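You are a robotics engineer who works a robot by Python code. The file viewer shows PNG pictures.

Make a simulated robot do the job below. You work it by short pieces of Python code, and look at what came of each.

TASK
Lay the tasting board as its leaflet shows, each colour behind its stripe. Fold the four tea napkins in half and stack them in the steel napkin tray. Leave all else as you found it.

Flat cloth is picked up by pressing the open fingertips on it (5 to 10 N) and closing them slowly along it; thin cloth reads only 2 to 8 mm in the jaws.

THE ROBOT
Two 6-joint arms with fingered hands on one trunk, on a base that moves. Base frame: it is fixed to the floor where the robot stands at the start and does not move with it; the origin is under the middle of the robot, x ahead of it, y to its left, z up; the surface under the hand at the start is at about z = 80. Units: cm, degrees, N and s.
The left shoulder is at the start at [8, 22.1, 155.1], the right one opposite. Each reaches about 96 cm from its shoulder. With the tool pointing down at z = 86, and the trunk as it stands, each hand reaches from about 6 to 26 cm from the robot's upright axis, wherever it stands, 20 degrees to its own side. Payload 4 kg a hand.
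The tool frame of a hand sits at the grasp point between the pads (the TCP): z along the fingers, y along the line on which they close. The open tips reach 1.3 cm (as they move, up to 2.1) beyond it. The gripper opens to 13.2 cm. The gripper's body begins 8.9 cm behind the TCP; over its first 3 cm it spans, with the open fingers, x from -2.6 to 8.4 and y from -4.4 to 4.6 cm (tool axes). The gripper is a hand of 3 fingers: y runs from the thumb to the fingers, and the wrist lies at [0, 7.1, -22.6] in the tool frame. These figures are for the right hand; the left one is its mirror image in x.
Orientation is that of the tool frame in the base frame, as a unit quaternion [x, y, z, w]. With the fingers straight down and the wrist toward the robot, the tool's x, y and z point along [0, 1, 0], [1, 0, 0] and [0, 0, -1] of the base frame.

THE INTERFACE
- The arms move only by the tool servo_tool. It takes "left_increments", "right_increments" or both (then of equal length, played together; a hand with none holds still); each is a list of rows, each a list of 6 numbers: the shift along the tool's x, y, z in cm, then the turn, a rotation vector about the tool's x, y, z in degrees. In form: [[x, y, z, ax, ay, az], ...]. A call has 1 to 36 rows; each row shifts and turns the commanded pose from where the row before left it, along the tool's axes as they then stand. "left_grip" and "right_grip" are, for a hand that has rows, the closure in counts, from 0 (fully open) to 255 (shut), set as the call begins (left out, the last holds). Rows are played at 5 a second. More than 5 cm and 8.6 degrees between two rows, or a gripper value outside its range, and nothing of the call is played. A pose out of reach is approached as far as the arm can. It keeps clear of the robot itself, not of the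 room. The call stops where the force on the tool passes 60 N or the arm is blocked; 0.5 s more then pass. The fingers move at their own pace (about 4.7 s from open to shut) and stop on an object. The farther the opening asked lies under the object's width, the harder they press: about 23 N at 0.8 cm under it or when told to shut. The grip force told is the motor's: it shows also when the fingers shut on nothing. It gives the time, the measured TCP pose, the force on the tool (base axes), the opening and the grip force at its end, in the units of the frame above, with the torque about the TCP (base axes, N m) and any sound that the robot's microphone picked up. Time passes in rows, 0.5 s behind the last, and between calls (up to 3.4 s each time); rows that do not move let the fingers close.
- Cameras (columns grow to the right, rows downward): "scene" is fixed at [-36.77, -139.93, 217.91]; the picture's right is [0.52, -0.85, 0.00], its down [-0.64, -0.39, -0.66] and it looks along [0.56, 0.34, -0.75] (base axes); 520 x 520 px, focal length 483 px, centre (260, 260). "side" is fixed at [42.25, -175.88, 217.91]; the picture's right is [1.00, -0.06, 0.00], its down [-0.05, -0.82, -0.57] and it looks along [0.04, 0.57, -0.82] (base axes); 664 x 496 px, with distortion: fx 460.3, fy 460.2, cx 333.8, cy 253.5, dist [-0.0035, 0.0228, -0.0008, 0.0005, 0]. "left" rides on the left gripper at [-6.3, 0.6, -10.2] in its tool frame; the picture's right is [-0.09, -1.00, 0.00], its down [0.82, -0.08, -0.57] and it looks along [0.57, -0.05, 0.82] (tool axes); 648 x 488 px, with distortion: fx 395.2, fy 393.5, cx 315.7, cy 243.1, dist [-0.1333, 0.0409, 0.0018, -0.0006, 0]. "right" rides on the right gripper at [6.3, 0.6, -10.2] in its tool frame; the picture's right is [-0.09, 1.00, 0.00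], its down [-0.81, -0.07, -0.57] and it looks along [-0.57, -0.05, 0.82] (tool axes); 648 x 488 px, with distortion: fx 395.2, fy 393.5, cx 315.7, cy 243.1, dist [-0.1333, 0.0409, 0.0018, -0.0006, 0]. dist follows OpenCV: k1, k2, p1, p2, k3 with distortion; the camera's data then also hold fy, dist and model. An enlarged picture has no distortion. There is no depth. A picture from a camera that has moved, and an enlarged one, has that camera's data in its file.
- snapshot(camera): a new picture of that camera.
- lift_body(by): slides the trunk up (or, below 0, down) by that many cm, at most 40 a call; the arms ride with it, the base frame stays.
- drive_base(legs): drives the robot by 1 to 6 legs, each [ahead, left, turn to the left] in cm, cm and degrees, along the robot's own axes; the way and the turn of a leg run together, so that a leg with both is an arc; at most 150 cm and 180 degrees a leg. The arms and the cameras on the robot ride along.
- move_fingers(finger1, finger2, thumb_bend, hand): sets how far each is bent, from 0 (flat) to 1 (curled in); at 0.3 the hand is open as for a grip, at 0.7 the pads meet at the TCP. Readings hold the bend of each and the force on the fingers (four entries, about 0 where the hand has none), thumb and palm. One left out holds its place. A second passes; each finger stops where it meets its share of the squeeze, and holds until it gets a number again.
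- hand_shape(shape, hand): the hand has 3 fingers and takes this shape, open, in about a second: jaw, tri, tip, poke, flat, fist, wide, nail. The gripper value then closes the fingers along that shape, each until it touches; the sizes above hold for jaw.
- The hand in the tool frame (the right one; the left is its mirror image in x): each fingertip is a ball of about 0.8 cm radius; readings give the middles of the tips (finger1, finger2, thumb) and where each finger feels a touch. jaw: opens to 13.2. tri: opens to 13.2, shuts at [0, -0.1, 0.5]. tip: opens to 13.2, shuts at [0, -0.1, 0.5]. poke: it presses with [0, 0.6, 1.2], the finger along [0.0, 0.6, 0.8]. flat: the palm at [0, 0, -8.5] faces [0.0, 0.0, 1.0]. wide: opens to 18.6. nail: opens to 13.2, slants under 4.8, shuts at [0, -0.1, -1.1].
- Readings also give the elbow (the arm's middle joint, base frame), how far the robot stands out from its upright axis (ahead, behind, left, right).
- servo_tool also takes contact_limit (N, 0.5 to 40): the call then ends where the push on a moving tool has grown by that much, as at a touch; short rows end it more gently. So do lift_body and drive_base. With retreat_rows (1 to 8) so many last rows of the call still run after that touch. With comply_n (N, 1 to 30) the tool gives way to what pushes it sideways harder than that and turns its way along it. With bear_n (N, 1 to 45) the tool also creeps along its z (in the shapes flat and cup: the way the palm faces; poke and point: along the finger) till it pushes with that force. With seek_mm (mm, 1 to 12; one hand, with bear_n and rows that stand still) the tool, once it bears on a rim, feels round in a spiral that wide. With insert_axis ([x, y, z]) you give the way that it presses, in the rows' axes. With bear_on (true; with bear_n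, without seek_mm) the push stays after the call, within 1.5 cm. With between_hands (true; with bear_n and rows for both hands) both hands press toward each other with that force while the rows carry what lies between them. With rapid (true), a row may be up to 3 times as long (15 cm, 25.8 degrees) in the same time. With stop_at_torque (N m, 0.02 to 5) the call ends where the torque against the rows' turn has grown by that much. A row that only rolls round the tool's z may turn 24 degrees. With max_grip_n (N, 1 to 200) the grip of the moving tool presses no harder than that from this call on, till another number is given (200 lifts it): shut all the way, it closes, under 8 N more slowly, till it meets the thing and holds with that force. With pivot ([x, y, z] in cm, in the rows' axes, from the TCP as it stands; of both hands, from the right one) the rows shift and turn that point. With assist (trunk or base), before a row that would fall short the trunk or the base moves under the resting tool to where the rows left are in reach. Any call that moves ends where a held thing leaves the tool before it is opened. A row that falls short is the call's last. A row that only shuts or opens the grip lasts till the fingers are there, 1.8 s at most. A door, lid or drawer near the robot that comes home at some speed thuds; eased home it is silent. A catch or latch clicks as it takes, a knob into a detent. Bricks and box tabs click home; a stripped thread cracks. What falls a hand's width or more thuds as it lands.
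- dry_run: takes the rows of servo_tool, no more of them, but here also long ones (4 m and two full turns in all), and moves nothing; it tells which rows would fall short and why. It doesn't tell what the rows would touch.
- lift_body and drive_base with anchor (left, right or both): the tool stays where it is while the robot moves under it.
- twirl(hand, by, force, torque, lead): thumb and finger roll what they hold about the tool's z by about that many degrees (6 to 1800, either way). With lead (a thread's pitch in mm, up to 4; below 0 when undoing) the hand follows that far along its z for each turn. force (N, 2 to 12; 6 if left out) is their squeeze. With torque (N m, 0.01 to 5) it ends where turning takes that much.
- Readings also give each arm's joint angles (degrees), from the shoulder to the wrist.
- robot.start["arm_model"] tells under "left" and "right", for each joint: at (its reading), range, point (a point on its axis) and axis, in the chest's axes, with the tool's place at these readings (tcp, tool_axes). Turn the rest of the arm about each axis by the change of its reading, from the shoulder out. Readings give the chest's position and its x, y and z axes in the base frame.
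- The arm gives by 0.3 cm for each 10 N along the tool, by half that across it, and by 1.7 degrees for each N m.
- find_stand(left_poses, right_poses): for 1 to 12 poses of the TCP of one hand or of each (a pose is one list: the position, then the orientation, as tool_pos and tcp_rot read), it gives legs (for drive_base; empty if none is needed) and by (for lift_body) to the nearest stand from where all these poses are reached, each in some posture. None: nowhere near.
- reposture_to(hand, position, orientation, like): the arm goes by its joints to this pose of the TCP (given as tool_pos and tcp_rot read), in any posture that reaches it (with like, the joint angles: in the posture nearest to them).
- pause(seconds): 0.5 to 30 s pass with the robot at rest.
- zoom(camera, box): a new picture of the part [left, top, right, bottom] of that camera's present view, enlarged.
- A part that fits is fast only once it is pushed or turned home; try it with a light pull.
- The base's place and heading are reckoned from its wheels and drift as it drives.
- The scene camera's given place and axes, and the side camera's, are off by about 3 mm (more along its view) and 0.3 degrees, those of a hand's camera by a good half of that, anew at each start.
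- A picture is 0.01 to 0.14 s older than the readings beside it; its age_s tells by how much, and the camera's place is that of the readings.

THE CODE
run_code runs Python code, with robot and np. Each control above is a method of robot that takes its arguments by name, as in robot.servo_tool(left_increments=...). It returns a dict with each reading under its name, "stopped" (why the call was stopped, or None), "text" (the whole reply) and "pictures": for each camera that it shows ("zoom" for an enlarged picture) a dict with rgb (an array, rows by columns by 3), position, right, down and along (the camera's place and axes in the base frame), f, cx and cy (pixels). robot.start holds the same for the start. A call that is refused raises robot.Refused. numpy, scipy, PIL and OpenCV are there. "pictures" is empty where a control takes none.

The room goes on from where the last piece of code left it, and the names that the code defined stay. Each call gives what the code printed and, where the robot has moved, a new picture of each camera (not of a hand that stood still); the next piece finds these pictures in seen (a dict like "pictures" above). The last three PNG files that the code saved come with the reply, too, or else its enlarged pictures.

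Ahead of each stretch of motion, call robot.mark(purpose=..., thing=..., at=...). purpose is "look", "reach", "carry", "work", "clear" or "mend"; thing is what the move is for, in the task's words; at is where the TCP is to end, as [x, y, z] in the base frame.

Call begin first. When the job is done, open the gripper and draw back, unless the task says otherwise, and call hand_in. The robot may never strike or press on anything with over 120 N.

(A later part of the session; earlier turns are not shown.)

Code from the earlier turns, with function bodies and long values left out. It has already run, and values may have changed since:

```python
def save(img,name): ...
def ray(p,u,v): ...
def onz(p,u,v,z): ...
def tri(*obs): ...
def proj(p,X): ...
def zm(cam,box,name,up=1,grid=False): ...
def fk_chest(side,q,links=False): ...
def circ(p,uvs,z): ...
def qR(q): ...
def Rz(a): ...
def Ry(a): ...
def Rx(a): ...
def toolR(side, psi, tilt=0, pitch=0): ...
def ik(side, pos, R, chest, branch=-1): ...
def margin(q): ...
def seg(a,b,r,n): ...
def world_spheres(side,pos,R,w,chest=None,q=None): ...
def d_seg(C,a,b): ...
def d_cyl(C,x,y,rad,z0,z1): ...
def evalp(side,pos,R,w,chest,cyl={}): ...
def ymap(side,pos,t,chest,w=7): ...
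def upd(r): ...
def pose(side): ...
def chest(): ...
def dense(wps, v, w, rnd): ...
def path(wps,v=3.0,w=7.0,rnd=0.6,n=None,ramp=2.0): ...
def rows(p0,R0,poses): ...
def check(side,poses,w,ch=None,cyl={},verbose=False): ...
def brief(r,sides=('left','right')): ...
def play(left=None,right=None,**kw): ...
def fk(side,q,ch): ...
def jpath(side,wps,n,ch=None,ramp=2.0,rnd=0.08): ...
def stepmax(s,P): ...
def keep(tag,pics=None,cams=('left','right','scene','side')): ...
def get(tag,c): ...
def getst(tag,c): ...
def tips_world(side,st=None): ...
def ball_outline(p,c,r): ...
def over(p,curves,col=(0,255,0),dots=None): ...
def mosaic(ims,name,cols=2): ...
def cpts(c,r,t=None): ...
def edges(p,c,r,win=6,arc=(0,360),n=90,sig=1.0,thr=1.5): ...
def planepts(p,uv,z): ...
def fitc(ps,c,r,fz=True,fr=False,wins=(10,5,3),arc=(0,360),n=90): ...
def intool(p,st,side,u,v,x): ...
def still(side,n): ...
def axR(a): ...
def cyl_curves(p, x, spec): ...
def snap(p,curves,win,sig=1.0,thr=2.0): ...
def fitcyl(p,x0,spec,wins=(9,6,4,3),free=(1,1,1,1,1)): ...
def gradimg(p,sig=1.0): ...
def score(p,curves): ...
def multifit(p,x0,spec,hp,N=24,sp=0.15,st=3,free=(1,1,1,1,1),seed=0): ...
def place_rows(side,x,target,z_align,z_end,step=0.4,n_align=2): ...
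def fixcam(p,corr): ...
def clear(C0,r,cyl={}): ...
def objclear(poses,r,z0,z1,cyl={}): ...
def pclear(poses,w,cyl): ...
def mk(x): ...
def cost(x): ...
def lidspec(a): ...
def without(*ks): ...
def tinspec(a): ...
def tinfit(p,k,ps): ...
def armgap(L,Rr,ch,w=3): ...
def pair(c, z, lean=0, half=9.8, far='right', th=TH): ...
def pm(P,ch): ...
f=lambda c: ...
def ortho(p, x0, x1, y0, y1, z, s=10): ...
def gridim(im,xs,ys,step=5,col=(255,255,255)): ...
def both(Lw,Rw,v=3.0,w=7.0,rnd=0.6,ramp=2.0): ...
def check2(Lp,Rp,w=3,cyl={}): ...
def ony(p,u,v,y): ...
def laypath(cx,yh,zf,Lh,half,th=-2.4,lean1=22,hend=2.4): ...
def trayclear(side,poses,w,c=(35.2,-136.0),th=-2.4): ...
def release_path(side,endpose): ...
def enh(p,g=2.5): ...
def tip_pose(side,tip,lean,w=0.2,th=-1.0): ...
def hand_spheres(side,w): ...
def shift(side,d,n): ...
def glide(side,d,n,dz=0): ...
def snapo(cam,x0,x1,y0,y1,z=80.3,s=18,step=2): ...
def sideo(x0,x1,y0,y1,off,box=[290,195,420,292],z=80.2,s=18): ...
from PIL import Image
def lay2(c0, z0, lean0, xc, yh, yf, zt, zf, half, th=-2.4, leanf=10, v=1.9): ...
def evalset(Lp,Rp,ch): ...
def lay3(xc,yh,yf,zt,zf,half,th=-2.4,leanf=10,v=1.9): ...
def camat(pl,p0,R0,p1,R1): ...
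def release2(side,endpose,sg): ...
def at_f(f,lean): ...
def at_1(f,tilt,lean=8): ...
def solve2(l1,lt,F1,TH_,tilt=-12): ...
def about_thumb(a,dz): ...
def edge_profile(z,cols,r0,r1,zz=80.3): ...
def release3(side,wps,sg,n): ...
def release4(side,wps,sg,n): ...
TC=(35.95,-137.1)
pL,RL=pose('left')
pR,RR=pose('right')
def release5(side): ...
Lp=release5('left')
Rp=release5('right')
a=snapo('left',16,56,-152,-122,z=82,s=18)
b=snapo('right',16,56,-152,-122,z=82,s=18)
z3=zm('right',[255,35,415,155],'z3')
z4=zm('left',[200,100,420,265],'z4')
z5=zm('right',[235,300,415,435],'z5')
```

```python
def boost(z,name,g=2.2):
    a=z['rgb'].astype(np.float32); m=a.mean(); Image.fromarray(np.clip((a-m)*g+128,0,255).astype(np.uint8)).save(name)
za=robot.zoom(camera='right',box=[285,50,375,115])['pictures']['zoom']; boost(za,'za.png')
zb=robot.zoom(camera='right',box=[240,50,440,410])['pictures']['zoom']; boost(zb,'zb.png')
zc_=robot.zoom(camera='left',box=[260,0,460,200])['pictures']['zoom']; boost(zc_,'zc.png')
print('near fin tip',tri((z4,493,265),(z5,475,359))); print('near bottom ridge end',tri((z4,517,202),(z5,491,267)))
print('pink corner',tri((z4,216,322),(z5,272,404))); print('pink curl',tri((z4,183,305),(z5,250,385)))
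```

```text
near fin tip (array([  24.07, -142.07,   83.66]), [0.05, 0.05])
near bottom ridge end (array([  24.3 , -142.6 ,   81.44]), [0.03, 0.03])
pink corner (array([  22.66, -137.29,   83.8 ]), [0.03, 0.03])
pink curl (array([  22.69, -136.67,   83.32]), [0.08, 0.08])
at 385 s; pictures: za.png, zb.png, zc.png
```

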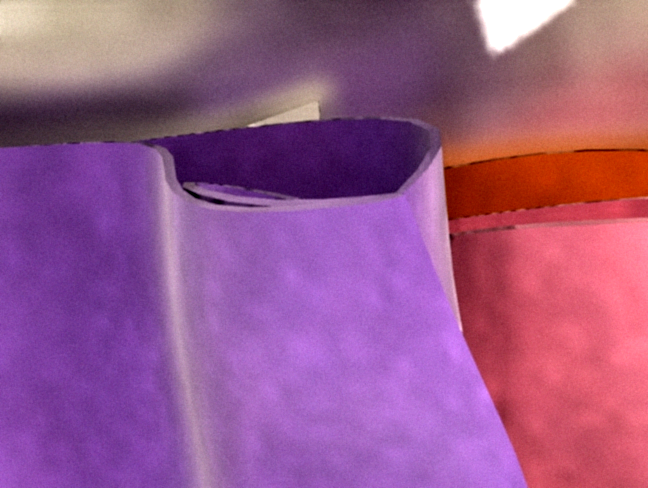

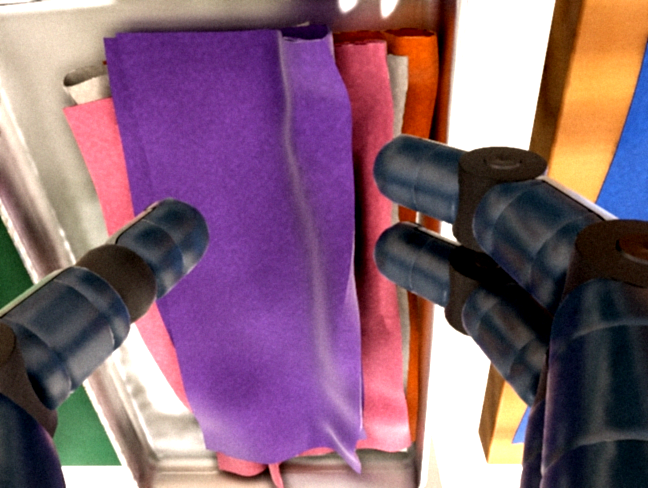

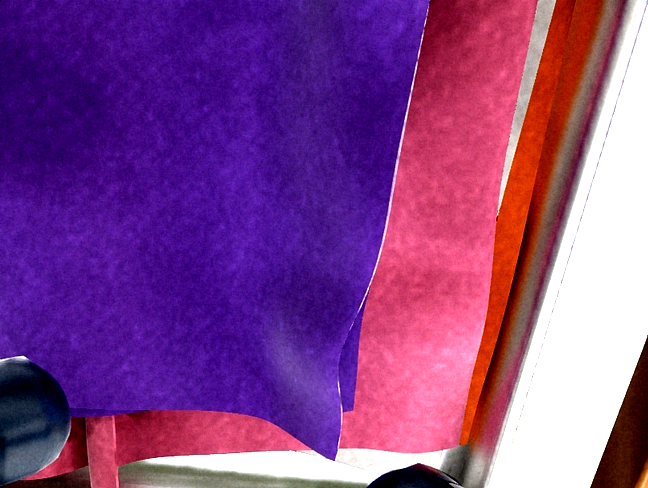

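```python
T=tips_world('left'); p0,R0=pose('left'); lt=R0.T@(T[2]-p0)
def at_t(f,lean):
    R=toolR('left',87.6,0,-lean); return (np.array(f)-R@lt,R)
Lp=path([(p0,R0),at_t([22.8,-140.0,85.6],10),at_t([22.5,-139.0,83.85],10)],v=1.5,rnd=0.5,ramp=1.5)
Lp+=path([Lp[-1],at_t([22.5,-136.6,83.9],10),at_t([22.5,-134.7,83.8],10)],v=0.8,ramp=1)
Lp+=path([Lp[-1],at_t([22.6,-134.2,85.0],9),at_t([24.5,-137.5,88.5],4)],v=1.5,rnd=0.5,ramp=1.5)
check('left',Lp,4); print(trayclear('left',Lp,4,c=TC),min(armgap(a,pose('right'),chest(),4) for a in Lp))
robot.mark(purpose='mend',thing='pink tea napkin (near corner rolled back)',at=[float(x) for x in np.round(at_t([22.5,-134.7,83.8],10)[0],1)])
r=play(Lp,None)
z4=zm('left',[200,60,520,300],'z4'); z5=zm('right',[235,300,415,435],'z5')
```

```text
left 20 rows; joint margin 31.0 at 4; clearance 26.4 (leaf) at 0; max dq 2
0.24 5.962106728110186
t 389.4 stopped: None
left [24.58, -134.62, 89.19] F [-0.5, 0.9, 0.6] T [-0.14, -0.08, 0.01] w 4.09 g 0.1 q [-49.4, -17.0, 0.0, 113.6, 25.5, -71.1, 133.1]
chest [-0.67, -131.26, 149.08] [-0.85, -131.37, 1.2] []
at 389 s; pictures: scene, left, side, z4.png, z5.png
```

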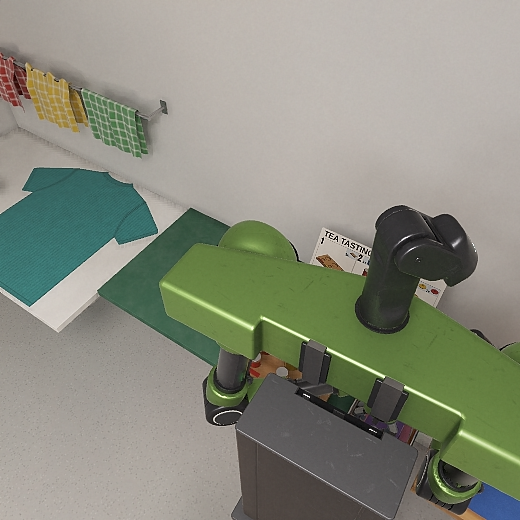

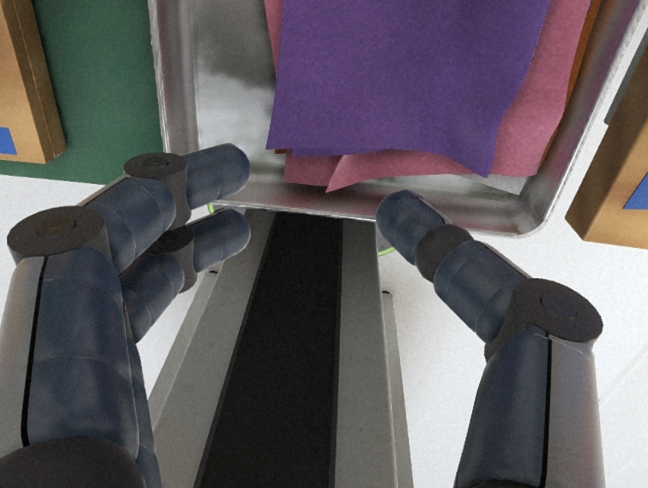

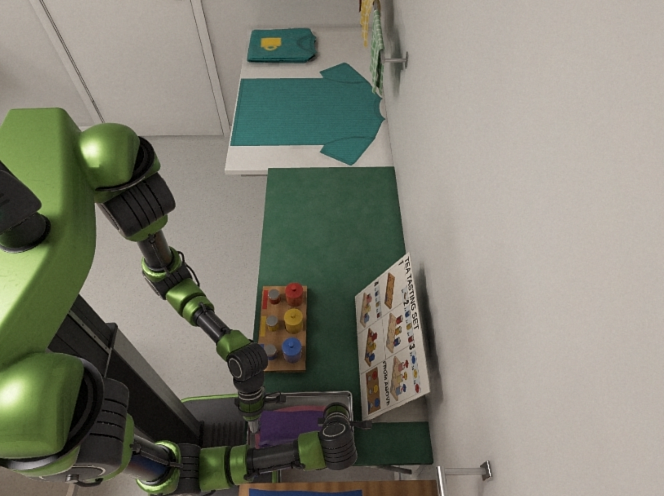

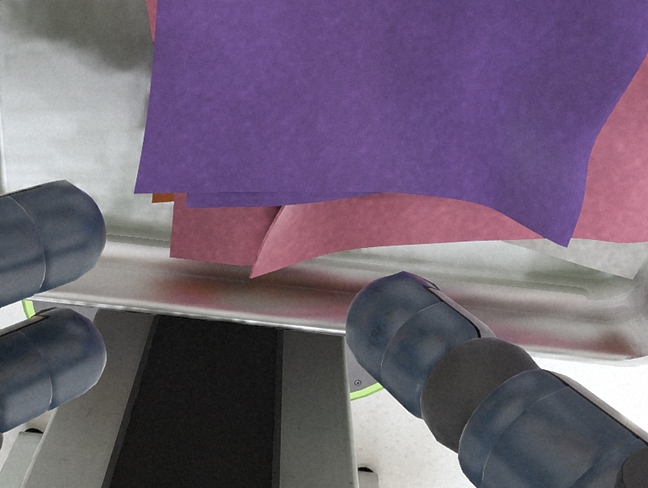

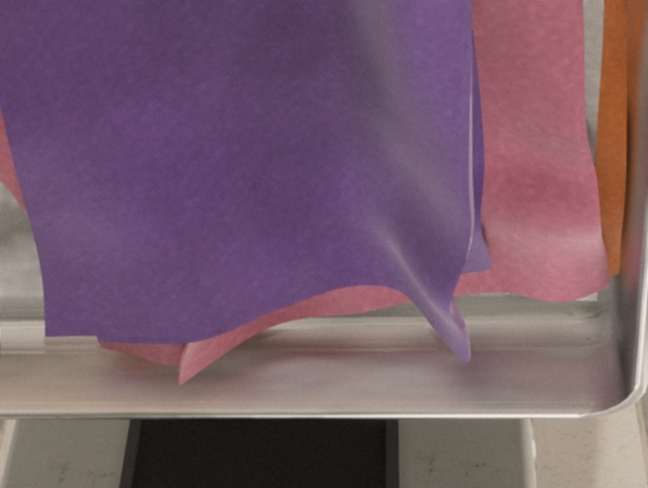

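```python
import inspect
from PIL import Image
for c in ['left','right','side']:
    r=robot.snapshot(camera=c)
    p=r['pictures'][c]
    Image.fromarray(p['rgb']).resize((p['rgb'].shape[1]*3//2,p['rgb'].shape[0]*3//2),Image.LANCZOS).save(f'/tmp/n_{c}.png')
print(r['text'][:1500])
```

```text
taken
at 389 s; pictures: n_left.png, n_right.png, n_side.png
```

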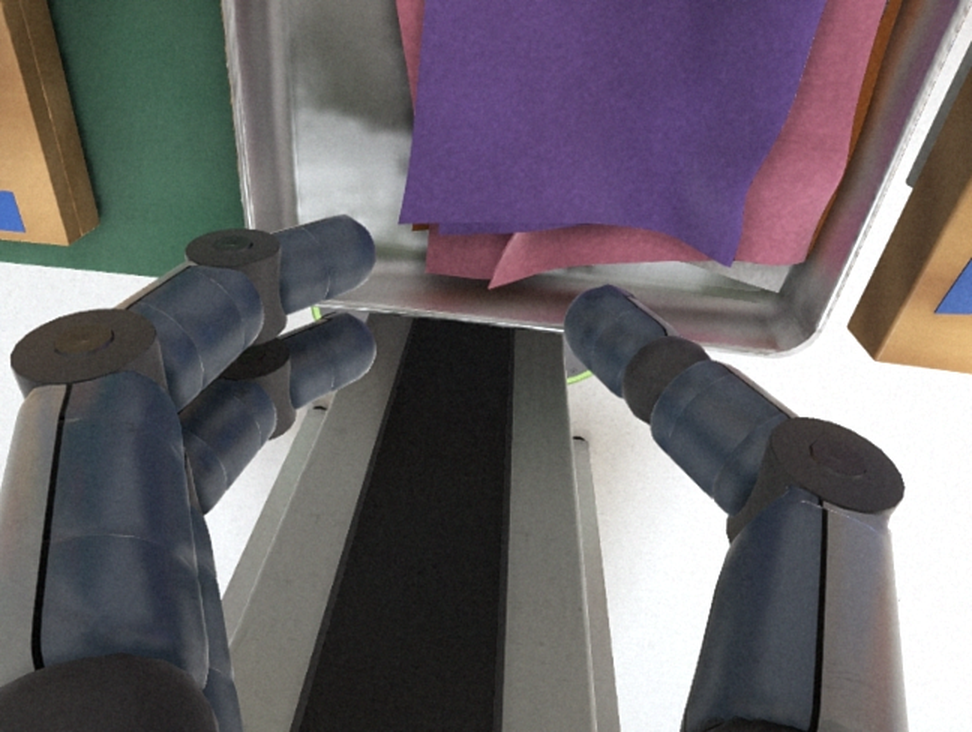

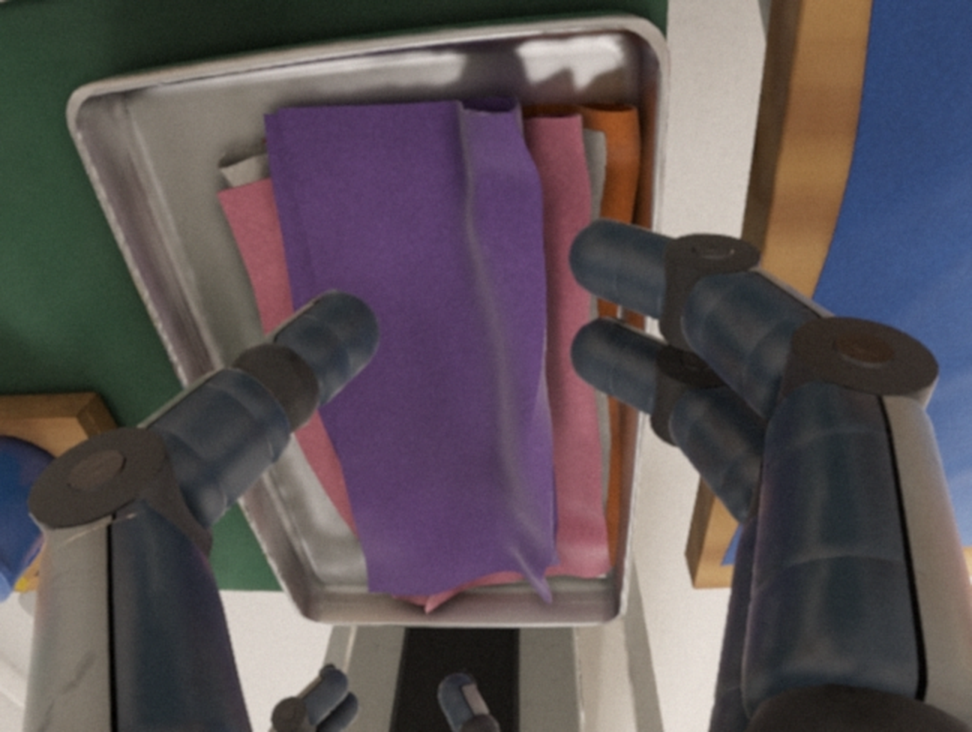

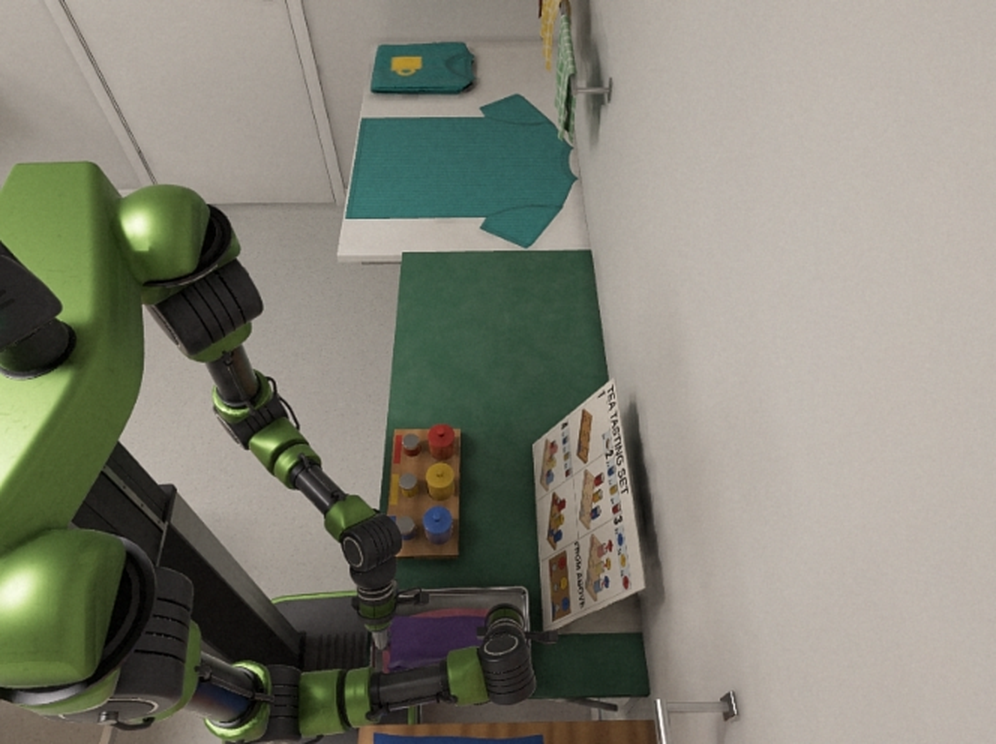

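```python
z=zm('right',[270,35,400,125],'/tmp/z1.png')
z2=zm('right',[290,300,420,420],'/tmp/z2.png')
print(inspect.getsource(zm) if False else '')
print(brief() if False else '')
print(pose('left'),pose('right'))
print(tips_world('left'),tips_world('right'))
```

```text
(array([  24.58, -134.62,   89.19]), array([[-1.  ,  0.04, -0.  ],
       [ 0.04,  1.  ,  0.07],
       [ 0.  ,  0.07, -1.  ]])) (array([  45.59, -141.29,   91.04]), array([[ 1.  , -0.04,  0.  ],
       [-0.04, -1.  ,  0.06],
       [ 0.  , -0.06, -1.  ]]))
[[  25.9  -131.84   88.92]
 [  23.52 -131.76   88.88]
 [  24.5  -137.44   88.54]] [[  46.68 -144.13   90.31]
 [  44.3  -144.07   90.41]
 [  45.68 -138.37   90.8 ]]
at 389 s; pictures: z1.png.png, z2.png.png
```

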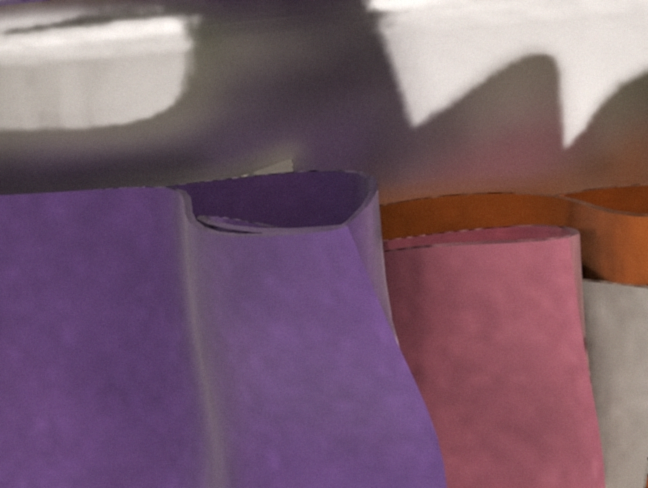

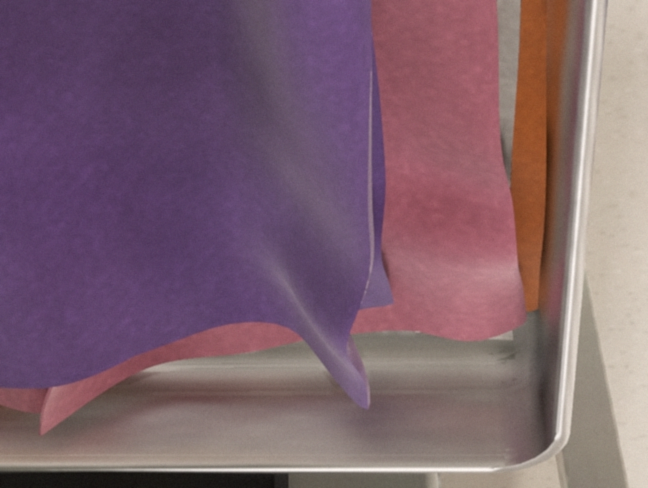

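```python
z=robot.zoom(camera='right',box=[295,52,365,104])['pictures']['zoom']
im=z['rgb'].astype(float)
im=np.clip((im/255)**0.7*1.25,0,1)*255
Image.fromarray(im.astype(np.uint8)).resize((1296,976),Image.LANCZOS).save('/tmp/z1.png')
print({k:(np.round(v,3) if k!='rgb' else v.shape) for k,v in z.items() if k in('position','right','down','along','f','cx','cy','rgb')})
o=snapo('right',20,54,-149,-124,z=82.2,s=26)
print(type(o))
try:
    o.save('/tmp/o1.png')
except Exception as e:
    Image.fromarray(o).save('/tmp/o1.png')
```

```text
{'position': array([  51.92, -142.78,  101.3 ]), 'right': array([-0.14, -0.99, -0.06]), 'down': array([-0.81,  0.08,  0.58]), 'along': array([-0.57,  0.12, -0.81]), 'f': np.float64(3399.1), 'cx': np.float64(195.6), 'cy': np.float64(1712.1), 'rgb': (488, 648, 3)}
<class 'PIL.Image.Image'>
at 389 s; pictures: z1.png, o1.png
```

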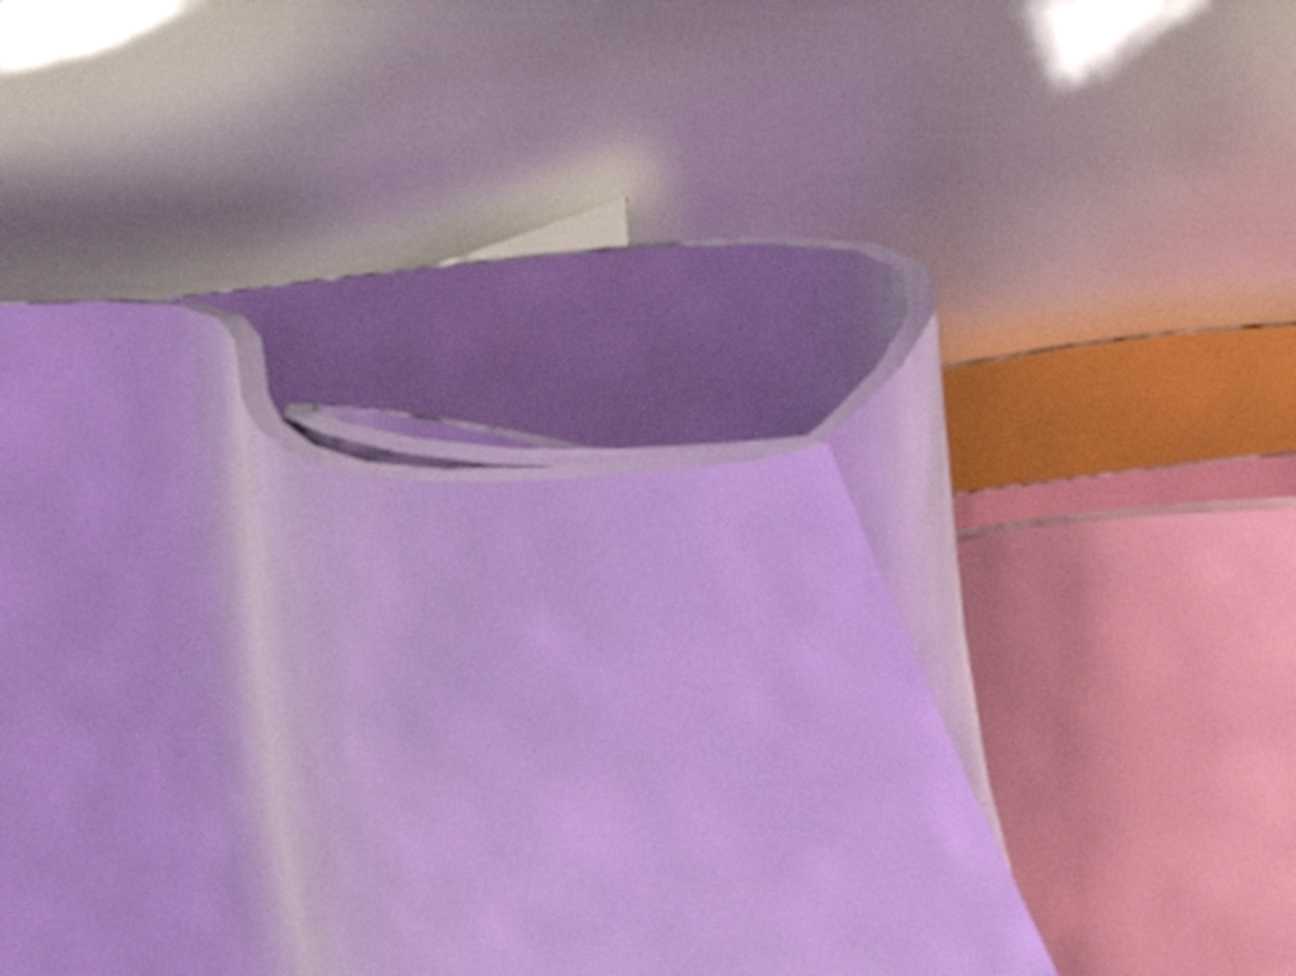

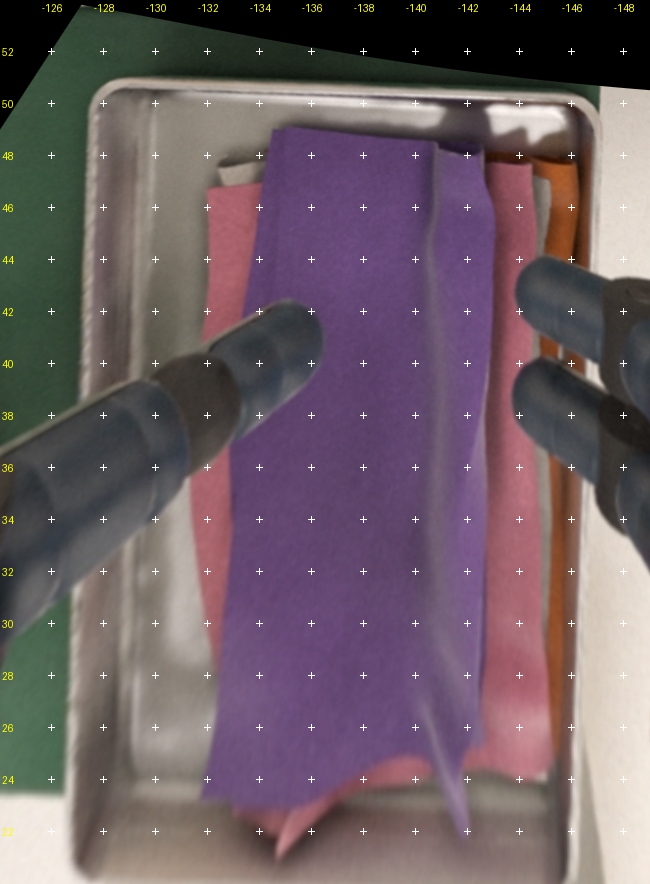

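```python
import cv2
from scipy import ndimage as ndi
def zpic(cam,box): return robot.zoom(camera=cam,box=box)['pictures']['zoom']
def proj(p,P):
    d=P-np.array(p['position']); X=d@np.array(p['right']); Y=d@np.array(p['down']); Z=d@np.array(p['along'])
    return p['cx']+p['f']*X/Z, p['cy']+p['f']*Y/Z
def ortho(p,xs,ys,z):
    X,Y=np.meshgrid(xs,ys,indexing='ij'); P=np.stack([X,Y,np.full_like(X,z)],-1)
    u,v=proj(p,P)
    return cv2.remap(p['rgb'].astype(np.float32),u.astype(np.float32),v.astype(np.float32),cv2.INTER_LINEAR)
pl=zpic('left',[250,0,570,240]); pr=zpic('right',[220,270,420,420])
print(pl['position'],pr['position'])
Image.fromarray(pl['rgb']).save('/tmp/pl.png'); Image.fromarray(pr['rgb']).save('/tmp/pr.png')
def hp(a):
    g=a.mean(-1); return ndi.gaussian_filter(g,1.5)-ndi.gaussian_filter(g,8)
for (xc,yc) in [(27,-135.5),(27,-138.5),(29,-135.5),(29,-138.5)]:
    xs=np.arange(xc-1.4,xc+1.4,0.04); ys=np.arange(yc-1.4,yc+1.4,0.04)
    res=[]
    for z in np.arange(80.6,83.6,0.1):
        a=hp(ortho(pl,xs,ys,z)); b=hp(ortho(pr,xs,ys,z))
        best=-1
        for s in range(-6,7):
            aa=a[8:-8,8:-8]; bb=np.roll(b,s,1)[8:-8,8:-8]
            c=np.corrcoef(aa.ravel(),bb.ravel())[0,1]
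            if c>best: best=c;bs=s
        res.append((round(best,2),round(z,1),bs))
    print(xc,yc,sorted(res)[-3:])
```

```text
[  30.93 -135.13   99.51] [  51.92 -142.78  101.3 ]
27 -135.5 [(np.float64(0.45), np.float64(82.8), 3), (np.float64(0.49), np.float64(82.6), 2), (np.float64(0.52), np.float64(82.7), 3)]
27 -138.5 [(np.float64(0.58), np.float64(81.2), 3), (np.float64(0.6), np.float64(81.4), 3), (np.float64(0.65), np.float64(81.3), 3)]
29 -135.5 [(np.float64(0.34), np.float64(82.0), 2), (np.float64(0.36), np.float64(82.2), 2), (np.float64(0.41), np.float64(82.1), 2)]
29 -138.5 [(np.float64(0.48), np.float64(81.3), 3), (np.float64(0.63), np.float64(81.2), 3), (np.float64(0.66), np.float64(81.1), 3)]
at 389 s; pictures: pl.png, pr.png
```

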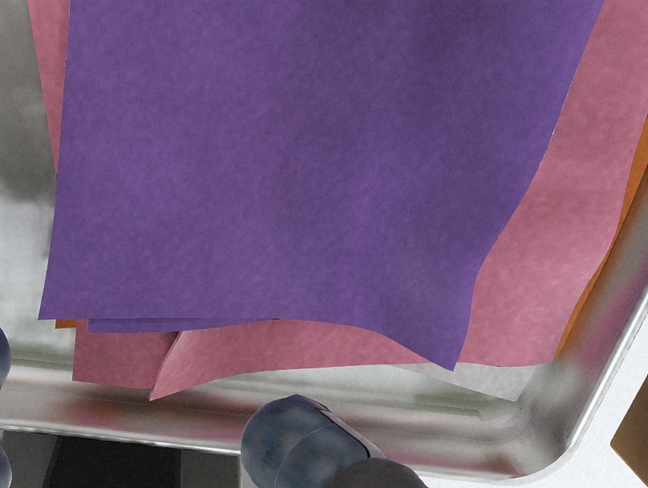

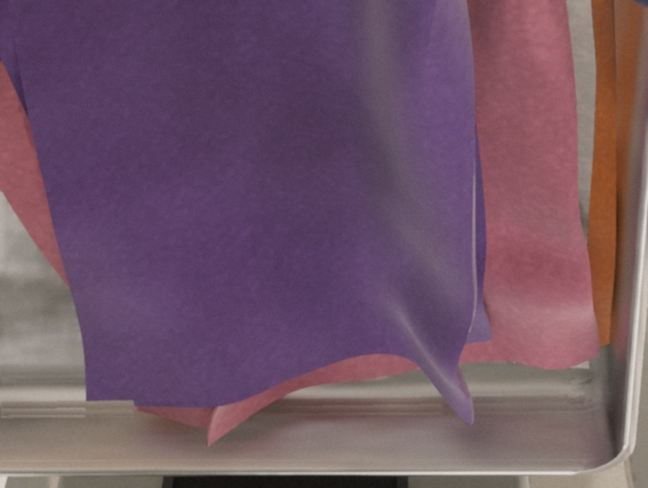

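```python
pl=zpic('left',[290,0,560,203]); pr=zpic('right',[260,270,400,400])
xs=np.arange(24,34,0.04); ys=np.arange(-144,-132,0.04)
zs=np.arange(80.6,84.4,0.05)
vol=[]
for z in zs:
    a=hp(ortho(pl,xs,ys,z)); b0=hp(ortho(pr,xs,ys,z)); cs_=[]
    for s in (2,3):
        b=np.roll(b0,s,1); sg=(16,7)
        c=ndi.gaussian_filter(a*b,sg)/np.sqrt(ndi.gaussian_filter(a*a,sg)*ndi.gaussian_filter(b*b,sg)+1e-9)
        cs_.append(c)
    vol.append(np.max(cs_,0))
vol=np.array(vol); H=zs[vol.argmax(0)]; C=vol.max(0)
yy=np.arange(-134,-143.1,-0.75)
print('     ',' '.join(f'{y:9.2f}' for y in yy))
for x in np.arange(25,33.1,1):
    i=int((x-24)/0.04)
    print(x,' '.join(f'{H[i,int((y+144)/0.04)]:5.1f}/{int(C[i,int((y+144)/0.04)]*100):3d}' for y in yy))
```

```text
-134.00   -134.75   -135.50   -136.25   -137.00   -137.75   -138.50   -139.25   -140.00   -140.75   -141.50   -142.25   -143.00
25.0  83.8/ 50  83.1/ 68  83.1/ 91  83.0/ 58  84.1/ 46  82.2/ 61  81.8/ 79  81.7/ 84  82.7/ 52  82.6/ 58  84.0/ 30  84.0/ 27  81.2/ 45
26.0  82.6/ 31  82.7/ 52  83.1/ 62  82.7/ 66  82.4/ 58  82.2/ 43  81.6/ 59  81.4/ 65  81.9/ 24  82.5/ 29  83.0/ 57  83.1/ 55  81.5/ 43
27.0  82.5/ 58  82.6/ 59  82.6/ 54  82.2/ 40  82.2/ 60  81.8/ 54  81.3/ 66  81.3/ 82  81.5/ 36  81.9/ 45  83.4/ 78  83.5/ 55  82.1/ 22
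28.0  82.4/ 69  82.4/ 62  82.5/ 55  82.1/ 56  81.7/ 55  81.4/ 72  81.2/ 74  81.2/ 81  81.3/ 49  82.1/ 35  83.7/ 77  83.9/ 39  82.3/ 36
29.0  84.2/ 45  82.1/ 18  81.8/ 27  81.6/ 22  81.4/ 39  81.2/ 39  81.1/ 42  81.1/ 53  81.3/ 38  83.1/ 32  84.0/ 38  82.6/ 39  84.2/ 43
30.0  84.4/ 20  81.7/ 33  81.6/ 38  80.7/ 18  81.2/ 34  81.2/ 18  83.7/ 25  81.1/ 38  84.1/ 16  81.3/ 16  81.5/ 26  82.3/  5  82.9/ 35
31.0  80.9/  5  81.7/ 33  81.6/ 38  80.7/ 32  83.0/ 23  83.0/ 34  83.7/ 45  80.9/ 39  83.7/ 24  82.5/ 18  80.6/ 27  81.2/ 12  83.0/ 31
32.0  80.9/  0  81.6/ 11  83.9/ 19  80.8/ 22  83.0/  8  83.0/ 25  83.8/ 35  83.5/ 29  81.0/ 20  82.5/ 10  80.6/  6  81.2/ 12  82.5/ 16
33.0  80.9/  0  81.4/  1  81.6/  3  80.8/  4  83.5/  0  81.2/  7  83.8/  9  83.7/  9  81.1/  8  82.6/  2  80.7/  0  83.1/  7  81.9/  3
at 389 s; pictures: 576_zoom.png, 577_zoom.png
```

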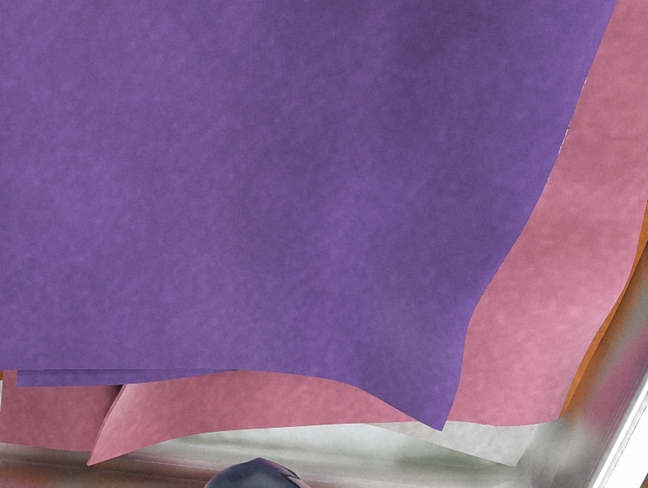

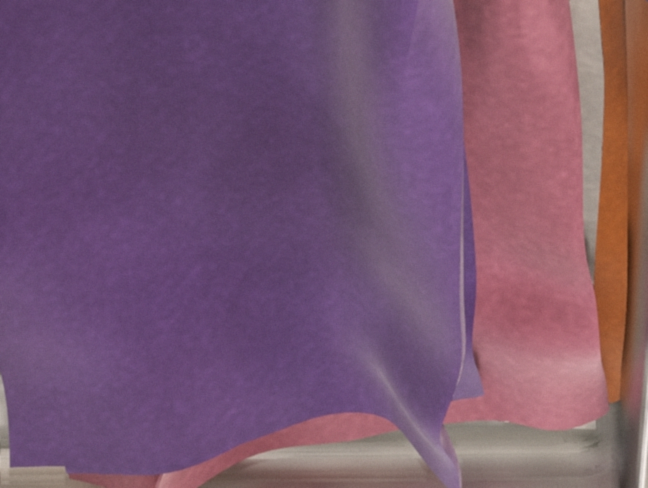

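```python
w=7.0; lean=15
RL=toolR('left',87.6,0,lean); RR=toolR('right',-92.4,0,-lean)
print(np.round(RL,2),np.round(RR,2))
offL=RL@np.array([0,0.8+w/2,0.5]); offR=RR@np.array([0,-(0.9+w/2),0.4])
othL=RL@np.array([0,-(0.9+w/2),0.4])-offL; othR=RR@np.array([0,0.8+w/2,0.5])-offR
print(othL,othR)
tl=[(31.0,-138.2,85.2),(31.0,-138.9,82.5),(30.9,-142.5,82.8),(30.9,-142.1,85.0),(30.9,-141.0,90.0)]
tr=[(44.5,-138.2,85.6),(44.5,-138.9,82.8),(44.4,-142.1,83.0),(44.4,-141.7,85.2),(44.4,-141.0,91.0)]
Lw=[(np.array(p)-offL,RL) for p in tl]; Rw=[(np.array(p)-offR,RR) for p in tr]
print([np.round(p,1) for p,_ in Lw]); print([np.round(p,1) for p,_ in Rw])
print(check('left',Lw,w)); print(check('right',Rw,w))
print(trayclear('left',Lw,w,c=TC),trayclear('right',Rw,w,c=TC))
```

```text
[[-1.    0.04 -0.01]
 [ 0.04  0.97 -0.26]
 [ 0.   -0.26 -0.97]] [[ 1.   -0.04 -0.01]
 [-0.04 -0.97 -0.26]
 [ 0.    0.26 -0.97]]
[-0.35 -8.37  2.35] [-0.35 -8.42  2.16]
[array([  30.8, -142.2,   86.8]), array([  30.8, -142.9,   84.1]), array([  30.7, -146.5,   84.4]), array([  30.7, -146.1,   86.6]), array([  30.7, -145. ,   91.6])]
[array([  44.3, -142.3,   87.1]), array([  44.3, -143. ,   84.3]), array([  44.2, -146.2,   84.5]), array([  44.2, -145.8,   86.7]), array([  44.2, -145.1,   92.5])]
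left 5 rows; joint margin 40.3 at 2; clearance 18.8 (leaf) at 1; max dq 10
None
right 5 rows; joint margin 17.9 at 4; clearance 8.1 (leaf) at 1; max dq 9
None
0.91 0.93
at 389 s; pictures: none, as the robot has not moved
```

```python
from scipy.spatial.transform import Rotation as Rot, Slerp
def build(side,Ww):
    p0,R0=pose(side); R1=Ww[0][1]
    sl=Slerp([0,1],Rot.from_matrix([R0,R1]))
    out=[]
    a,b,c=Ww[0][0],Ww[1][0],Ww[2][0]
    n=13
    c1=p0+(a-p0)*np.array([0.75,0.75,0.1]); c2=a+np.array([0,0.3,0.6])
    for k in range(1,n+1):
        t=k/n; s=t*t*(3-2*t)*0.6+0.4*t
        p=(1-s)**3*p0+3*(1-s)**2*s*c1+3*(1-s)*s*s*c2+s**3*b
        u=min(1,t/0.75); u=u*u*(3-2*u)
        out.append((p,sl(u).as_matrix()))
    for k in range(1,10):
        out.append((b+(c-b)*k/9,R1))
    return out
Lp=build('left',Lw); Rp=build('right',Rw)
print([np.round(p+R@np.array([0,0.8+w/2,0.5]),1).tolist() for p,R in Lp[:14]])
print([np.round(p+R@np.array([0,-0.9-w/2,0.4]),1).tolist() for p,R in Rp[:14]])
print(check2(Lp,Rp,w=7))
print(trayclear('left',Lp,w,c=TC),trayclear('right',Rp,w,c=TC))
d=robot.dry_run(left_increments=rows(*pose('left'),Lp),right_increments=rows(*pose('right'),Rp))
print(d['text'][:400])
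```

```text
[[25.3, -131.0, 88.9], [26.1, -131.9, 88.7], [26.9, -132.9, 88.4], [27.8, -134.0, 88.0], [28.6, -135.0, 87.5], [29.3, -136.0, 86.9], [29.9, -136.8, 86.2], [30.4, -137.4, 85.5], [30.7, -137.9, 84.7], [30.9, -138.3, 84.1], [31.0, -138.6, 83.4], [31.0, -138.8, 82.9], [31.0, -138.9, 82.5], [31.0, -139.3, 82.5]]
[[45.7, -137.0, 90.8], [45.5, -137.1, 90.6], [45.3, -137.2, 90.2], [45.2, -137.4, 89.6], [45.0, -137.6, 88.9], [44.8, -137.7, 88.1], [44.7, -137.9, 87.2], [44.6, -138.1, 86.2], [44.6, -138.3, 85.3], [44.5, -138.5, 84.5], [44.5, -138.6, 83.8], [44.5, -138.8, 83.2], [44.5, -138.9, 82.8], [44.5, -139.3, 82.8]]
left 22 rows; joint margin 35.0 at 0; clearance 18.8 (leaf) at 12; max dq 4
right 22 rows; joint margin 23.9 at 0; clearance 8.1 (leaf) at 12; max dq 3
arm gap -0.2 (np.float64(1.38), np.float64(2.93)) (np.float64(0.83), np.float64(2.79))
None
0.91 0.93
every row is in reach
left fingertips at the last pose, as now bent (base frame): [[32.1, -144.1, 83.2], [29.7, -144.0, 83.2], [30.7, -149.5, 84.8]]
right fingertips at the last pose, as now bent (base frame): [[45.3, -149.2, 84.7], [42.9, -149.1, 84.8], [44.3, -143.6, 83.4]]
at 389 s; pictures: scene, side
```

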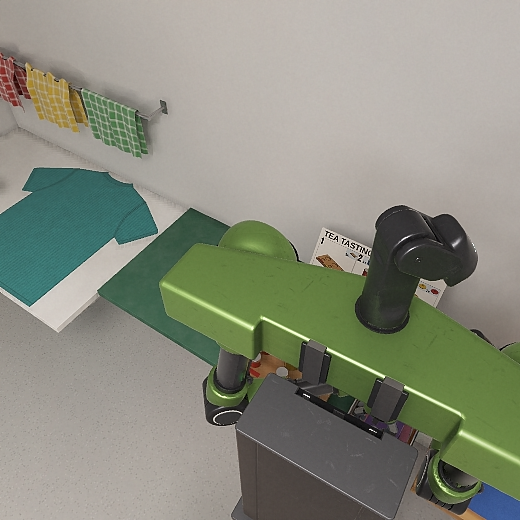

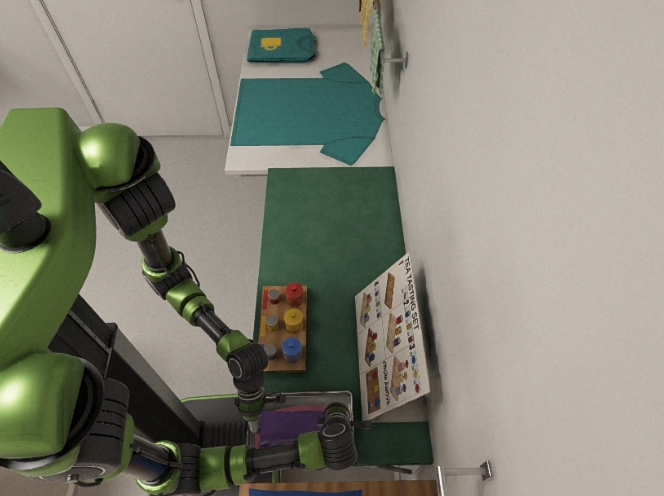

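```python
for xl,xr in [(29.5,45.0),(29.0,45.3),(28.5,45.5)]:
    tl=[(xl,-138.2,85.2),(xl,-138.9,82.4),(xl-0.1,-142.5,82.75),(xl-0.1,-142.1,85.0)]
    tr=[(xr,-138.2,85.6),(xr,-138.9,82.8),(xr-0.1,-142.1,83.0),(xr-0.1,-141.7,85.2)]
    Lw=[(np.array(p)-offL,RL) for p in tl]; Rw=[(np.array(p)-offR,RR) for p in tr]
    Lp=build('left',Lw); Rp=build('right',Rw)
    print(xl,xr); check2(Lp,Rp,w=7)
```

```text
29.5 45.0
left 22 rows; joint margin 34.9 at 0; clearance 20.0 (leaf) at 12; max dq 4
right 22 rows; joint margin 23.9 at 0; clearance 7.7 (leaf) at 12; max dq 3
arm gap 1.8 (np.float64(1.26), np.float64(2.93)) (np.float64(0.83), np.float64(2.79))
29.0 45.3
left 22 rows; joint margin 34.9 at 0; clearance 20.4 (leaf) at 12; max dq 4
right 22 rows; joint margin 23.9 at 0; clearance 7.5 (leaf) at 12; max dq 3
arm gap 2.6 (np.float64(1.22), np.float64(2.93)) (np.float64(0.83), np.float64(2.79))
28.5 45.5
left 22 rows; joint margin 34.8 at 0; clearance 20.8 (leaf) at 12; max dq 4
right 22 rows; joint margin 23.9 at 0; clearance 7.3 (leaf) at 12; max dq 3
arm gap 3.3 (np.float64(1.19), np.float64(2.93)) (np.float64(0.83), np.float64(2.79))
at 389 s; pictures: none, as the robot has not moved
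```

```python
xl,xr=29.0,45.3
tl=[(xl,-138.2,85.2),(xl,-138.9,82.4),(xl-0.1,-142.5,82.75),(xl-0.1,-142.1,85.0)]
tr=[(xr,-138.2,85.6),(xr,-138.9,82.8),(xr-0.1,-142.1,83.0),(xr-0.1,-141.7,85.2)]
Lw=[(np.array(p)-offL,RL) for p in tl]; Rw=[(np.array(p)-offR,RR) for p in tr]
Lp=build('left',Lw); Rp=build('right',Rw)
g=int(round(255*(1-7/13.2)))
robot.mark(purpose='work',thing='purple tea napkin (smooth its fold flat)',at=[float(v) for v in np.round(Rp[-1][0],1)])
r=play(Lp,Rp,left_grip=g,right_grip=g)
print(r['text'][:1500] if isinstance(r,dict) else r)
print(tips_world('left'),tips_world('right'))
```

```text
t 394.1 stopped: None
left [28.75, -146.61, 84.26] F [0.3, 1.0, -0.3] T [-0.18, 0.05, 0.01] w 6.85 g 0.0 q [-49.0, -6.1, 0.0, 90.4, 48.4, -50.3, 114.7]
right [45.0, -146.24, 84.56] F [1.0, 0.7, -0.5] T [-0.11, 0.17, 0.03] w 6.94 g 0.1 q [-8.0, -0.5, 0.0, 91.4, 24.6, -85.9, 100.5]
chest [-0.64, -131.31, 149.08] [-0.85, -131.37, 1.2] []
time_s: 394.1
left_tool_pos: [28.75, -146.61, 84.26]
left_tcp_rot: [0.022, 0.991, -0.131, -0.002]
left_force: [0.3, 1.0, -0.3]
left_torque: [-0.18, 0.05, 0.01]
left_width: 6.85
left_grip_force: 0.0
left_shape: jaw
left_bend: [0.49, 0.49, 0.49]
left_finger forces: [0.1, 0.0, 0.1, 0.0, 0.0, 0.0]
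left_fingertips: [[-1.21, 4.29, 0.51], [1.25, 4.19, 0.42], [-0.02, -4.3, 0.42]]
left_joint angles: [-49.0, -6.1, 0.0, 90.4, 48.4, -50.3, 114.7]
left_elbow: [6.6, -108.9, 111.4]
right_tool_pos: [45.0, -146.24, 84.56]
right_tcp_rot: [0.991, -0.019, -0.002, 0.13]
right_force: [1.0, 0.7, -0.5]
right_torque: [-0.11, 0.17, 0.03]
right_width: 6.94
right_grip_force: 0.1
right_shape: jaw
right_bend: [0.49, 0.49, 0.49]
right_finger forces: [0.0, 0.0, 0.0, 0.0, 0.0, 0.0]
right_fingertips: [[1.18, 4.33, 0.6], [-1.24, 4.21, 0.66], [0.02, -4.44, 0.44]]
right_joint angles: [-8.0, -0.5, 0.0, 91.4, 24.6, -85.9, 100.5]
right_elbow: [10.9, -152.6, 111.6]
left joints allow a turn about the tool's z of: [80.0, -30.0]
right joints allow a turn about the tool's z of: [60.0, -50.0]
trunk travel left (down, up): [-74.3, 9.7]
robot x, y, heading: [-0.85, -131.37, 1.2]
stands out: [55.0, 29.0, 32.0, 30.0]
chest position: [-0.64, -131.31, 149.08]
chest axes: [[0.9998, 0.0187, -0.0015], [-0.0187, 0.9998, 0.0005], [0.0015, -0.0005, 1.0]]
[[  30.14 -142.66   82.66]
 [  27.68 -142.62   82.76]
 [  28.58 -150.87   84.97]] [[  46.01 -150.62   85.1 ]
 [  43.6  -150.43   85.01]
 [  45.18 -142.07   82.99]]
at 394 s; pictures: scene, right, left, side
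```

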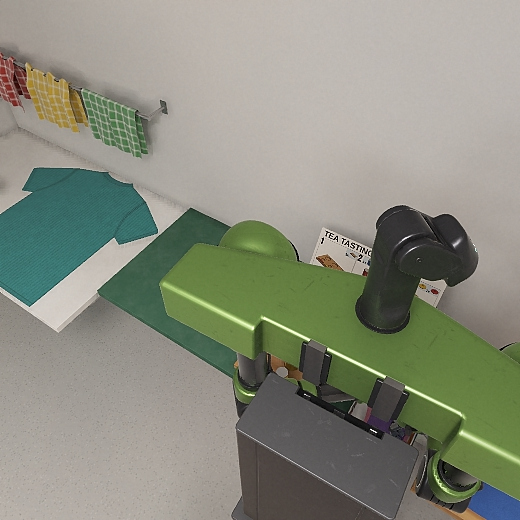

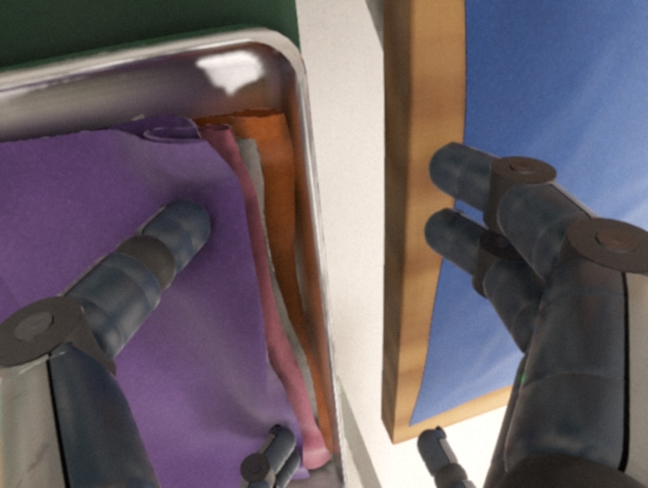

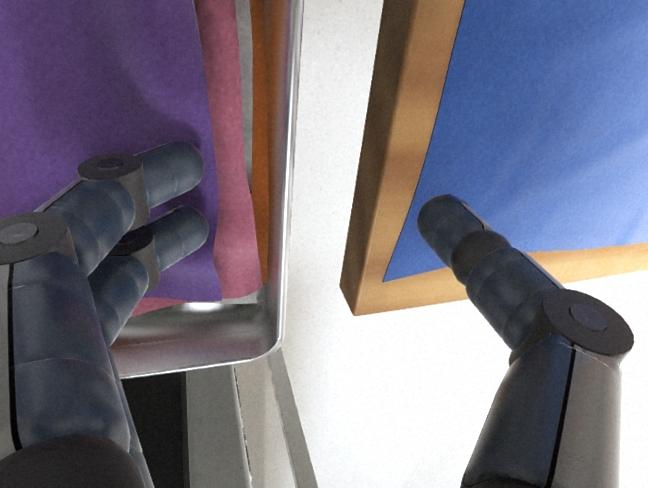

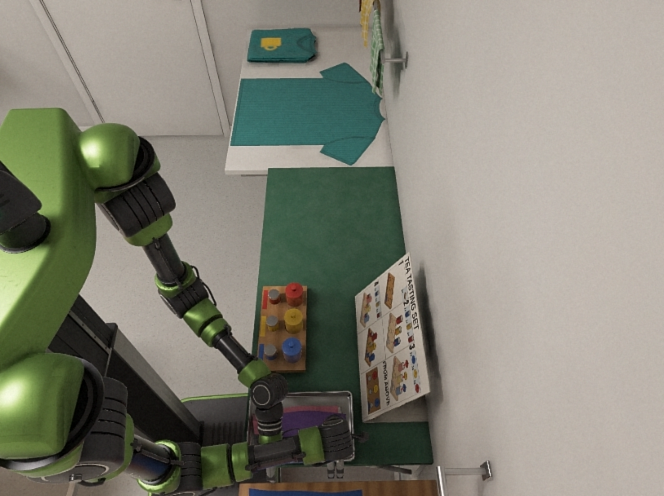

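```python
o1=snapo('right',20,54,-149,-128,z=82.4,s=26); o2=snapo('left',20,36,-149,-128,z=82.4,s=26)
W_=Image.new('RGB',(o1.width+o2.width,o1.height)); W_.paste(o1,(0,0)); W_.paste(o2,(o1.width,o1.height-o2.height)); W_.save('/tmp/o1.png')
z=robot.zoom(camera='right',box=[110,90,290,225])['pictures']['zoom']
im=np.clip((z['rgb']/255.)**0.7*1.2,0,1)*255
Image.fromarray(im.astype(np.uint8)).resize((972,732),Image.LANCZOS).save('/tmp/z1.png')
z=robot.zoom(camera='side',box=[240,385,360,475])['pictures']['zoom']
Image.fromarray(z['rgb']).save('/tmp/z2.png')
```

```text
Traceback (most recent call last):
  File "code224", line 1, in <module>
    o1=snapo('right',20,54,-149,-128,z=82.4,s=26); o2=snapo('left',20,36,-149,-128,z=82.4,s=26)
  File "code110", line 8, in snapo
    p=robot.snapshot(camera=cam)['pictures'][cam]; im,xs,ys=ortho(p,x0,x1,y0,y1,z,s=s); return gridim(im,xs,ys,step=step)
                                                            ~~~~~^^^^^^^^^^^^^^^^^^^^^
TypeError: ortho() got an unexpected keyword argument 's'. Did you mean 'xs'?
at 394 s; pictures: none, as the robot has not moved
```

```python
from PIL import ImageDraw
DIST=np.array([-0.1333,0.0409,0.0018,-0.0006,0])
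def proj2(p,P):
    d=P-np.array(p['position']); X=d@np.array(p['right']); Y=d@np.array(p['down']); Z=d@np.array(p['along'])
    Z=np.maximum(Z,1e-3); x=X/Z; y=Y/Z
    if p.get('dist') is not None:
        k1,k2,p1,p2,k3=p['dist']; r2=x*x+y*y; f=1+k1*r2+k2*r2*r2+k3*r2**3
        x,y=x*f+2*p1*x*y+p2*(r2+2*x*x), y*f+p1*(r2+2*y*y)+2*p2*x*y
    return p['cx']+p['f']*x, p['cy']+p.get('fy',p['f'])*y
def omap(p,x0,x1,y0,y1,z,s=26,step=2,gain=1.0):
    xs=np.arange(x1,x0,-1/s); ys=np.arange(y1,y0,-1/s)
    X,Y=np.meshgrid(xs,ys,indexing='ij'); u,v=proj2(p,np.stack([X,Y,np.full_like(X,z)],-1))
    im=cv2.remap(np.ascontiguousarray(p['rgb']),u.astype(np.float32),v.astype(np.float32),cv2.INTER_CUBIC)
    im=Image.fromarray(np.clip(im*gain,0,255).astype(np.uint8)); d=ImageDraw.Draw(im)
    for x in np.arange(np.ceil(x0/step)*step,x1,step):
        d.text((1,(x1-x)*s-5),f'{x:.0f}',fill=(255,255,0))
        for y in np.arange(np.ceil(y0/step)*step,y1,step):
            a,b=(y1-y)*s,(x1-x)*s; d.line([a-3,b,a+3,b],fill='white'); d.line([a,b-3,a,b+3],fill='white')
    for y in np.arange(np.ceil(y0/step)*step,y1,step): d.text(((y1-y)*s-12,1),f'{y:.0f}',fill=(255,255,0))
    return im
def snp(c): return robot.snapshot(camera=c)['pictures'][c]
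o1=omap(snp('right'),20,54,-149,-128,82.4,gain=1.3); o2=omap(snp('left'),20,36,-149,-128,82.4)
W_=Image.new('RGB',(o1.width+o2.width,o1.height)); W_.paste(o1,(0,0)); W_.paste(o2,(o1.width,o1.height-o2.height)); W_.save('/tmp/o1.png')
z=robot.zoom(camera='right',box=[110,90,290,225])['pictures']['zoom']
im=np.clip((z['rgb']/255.)**0.7*1.2,0,1)*255
Image.fromarray(im.astype(np.uint8)).resize((972,732),Image.LANCZOS).save('/tmp/z1.png')
z=robot.zoom(camera='side',box=[240,385,360,475])['pictures']['zoom']
Image.fromarray(z['rgb']).save('/tmp/z2.png')
```

```text
at 394 s; pictures: o1.png, z1.png, z2.png
```

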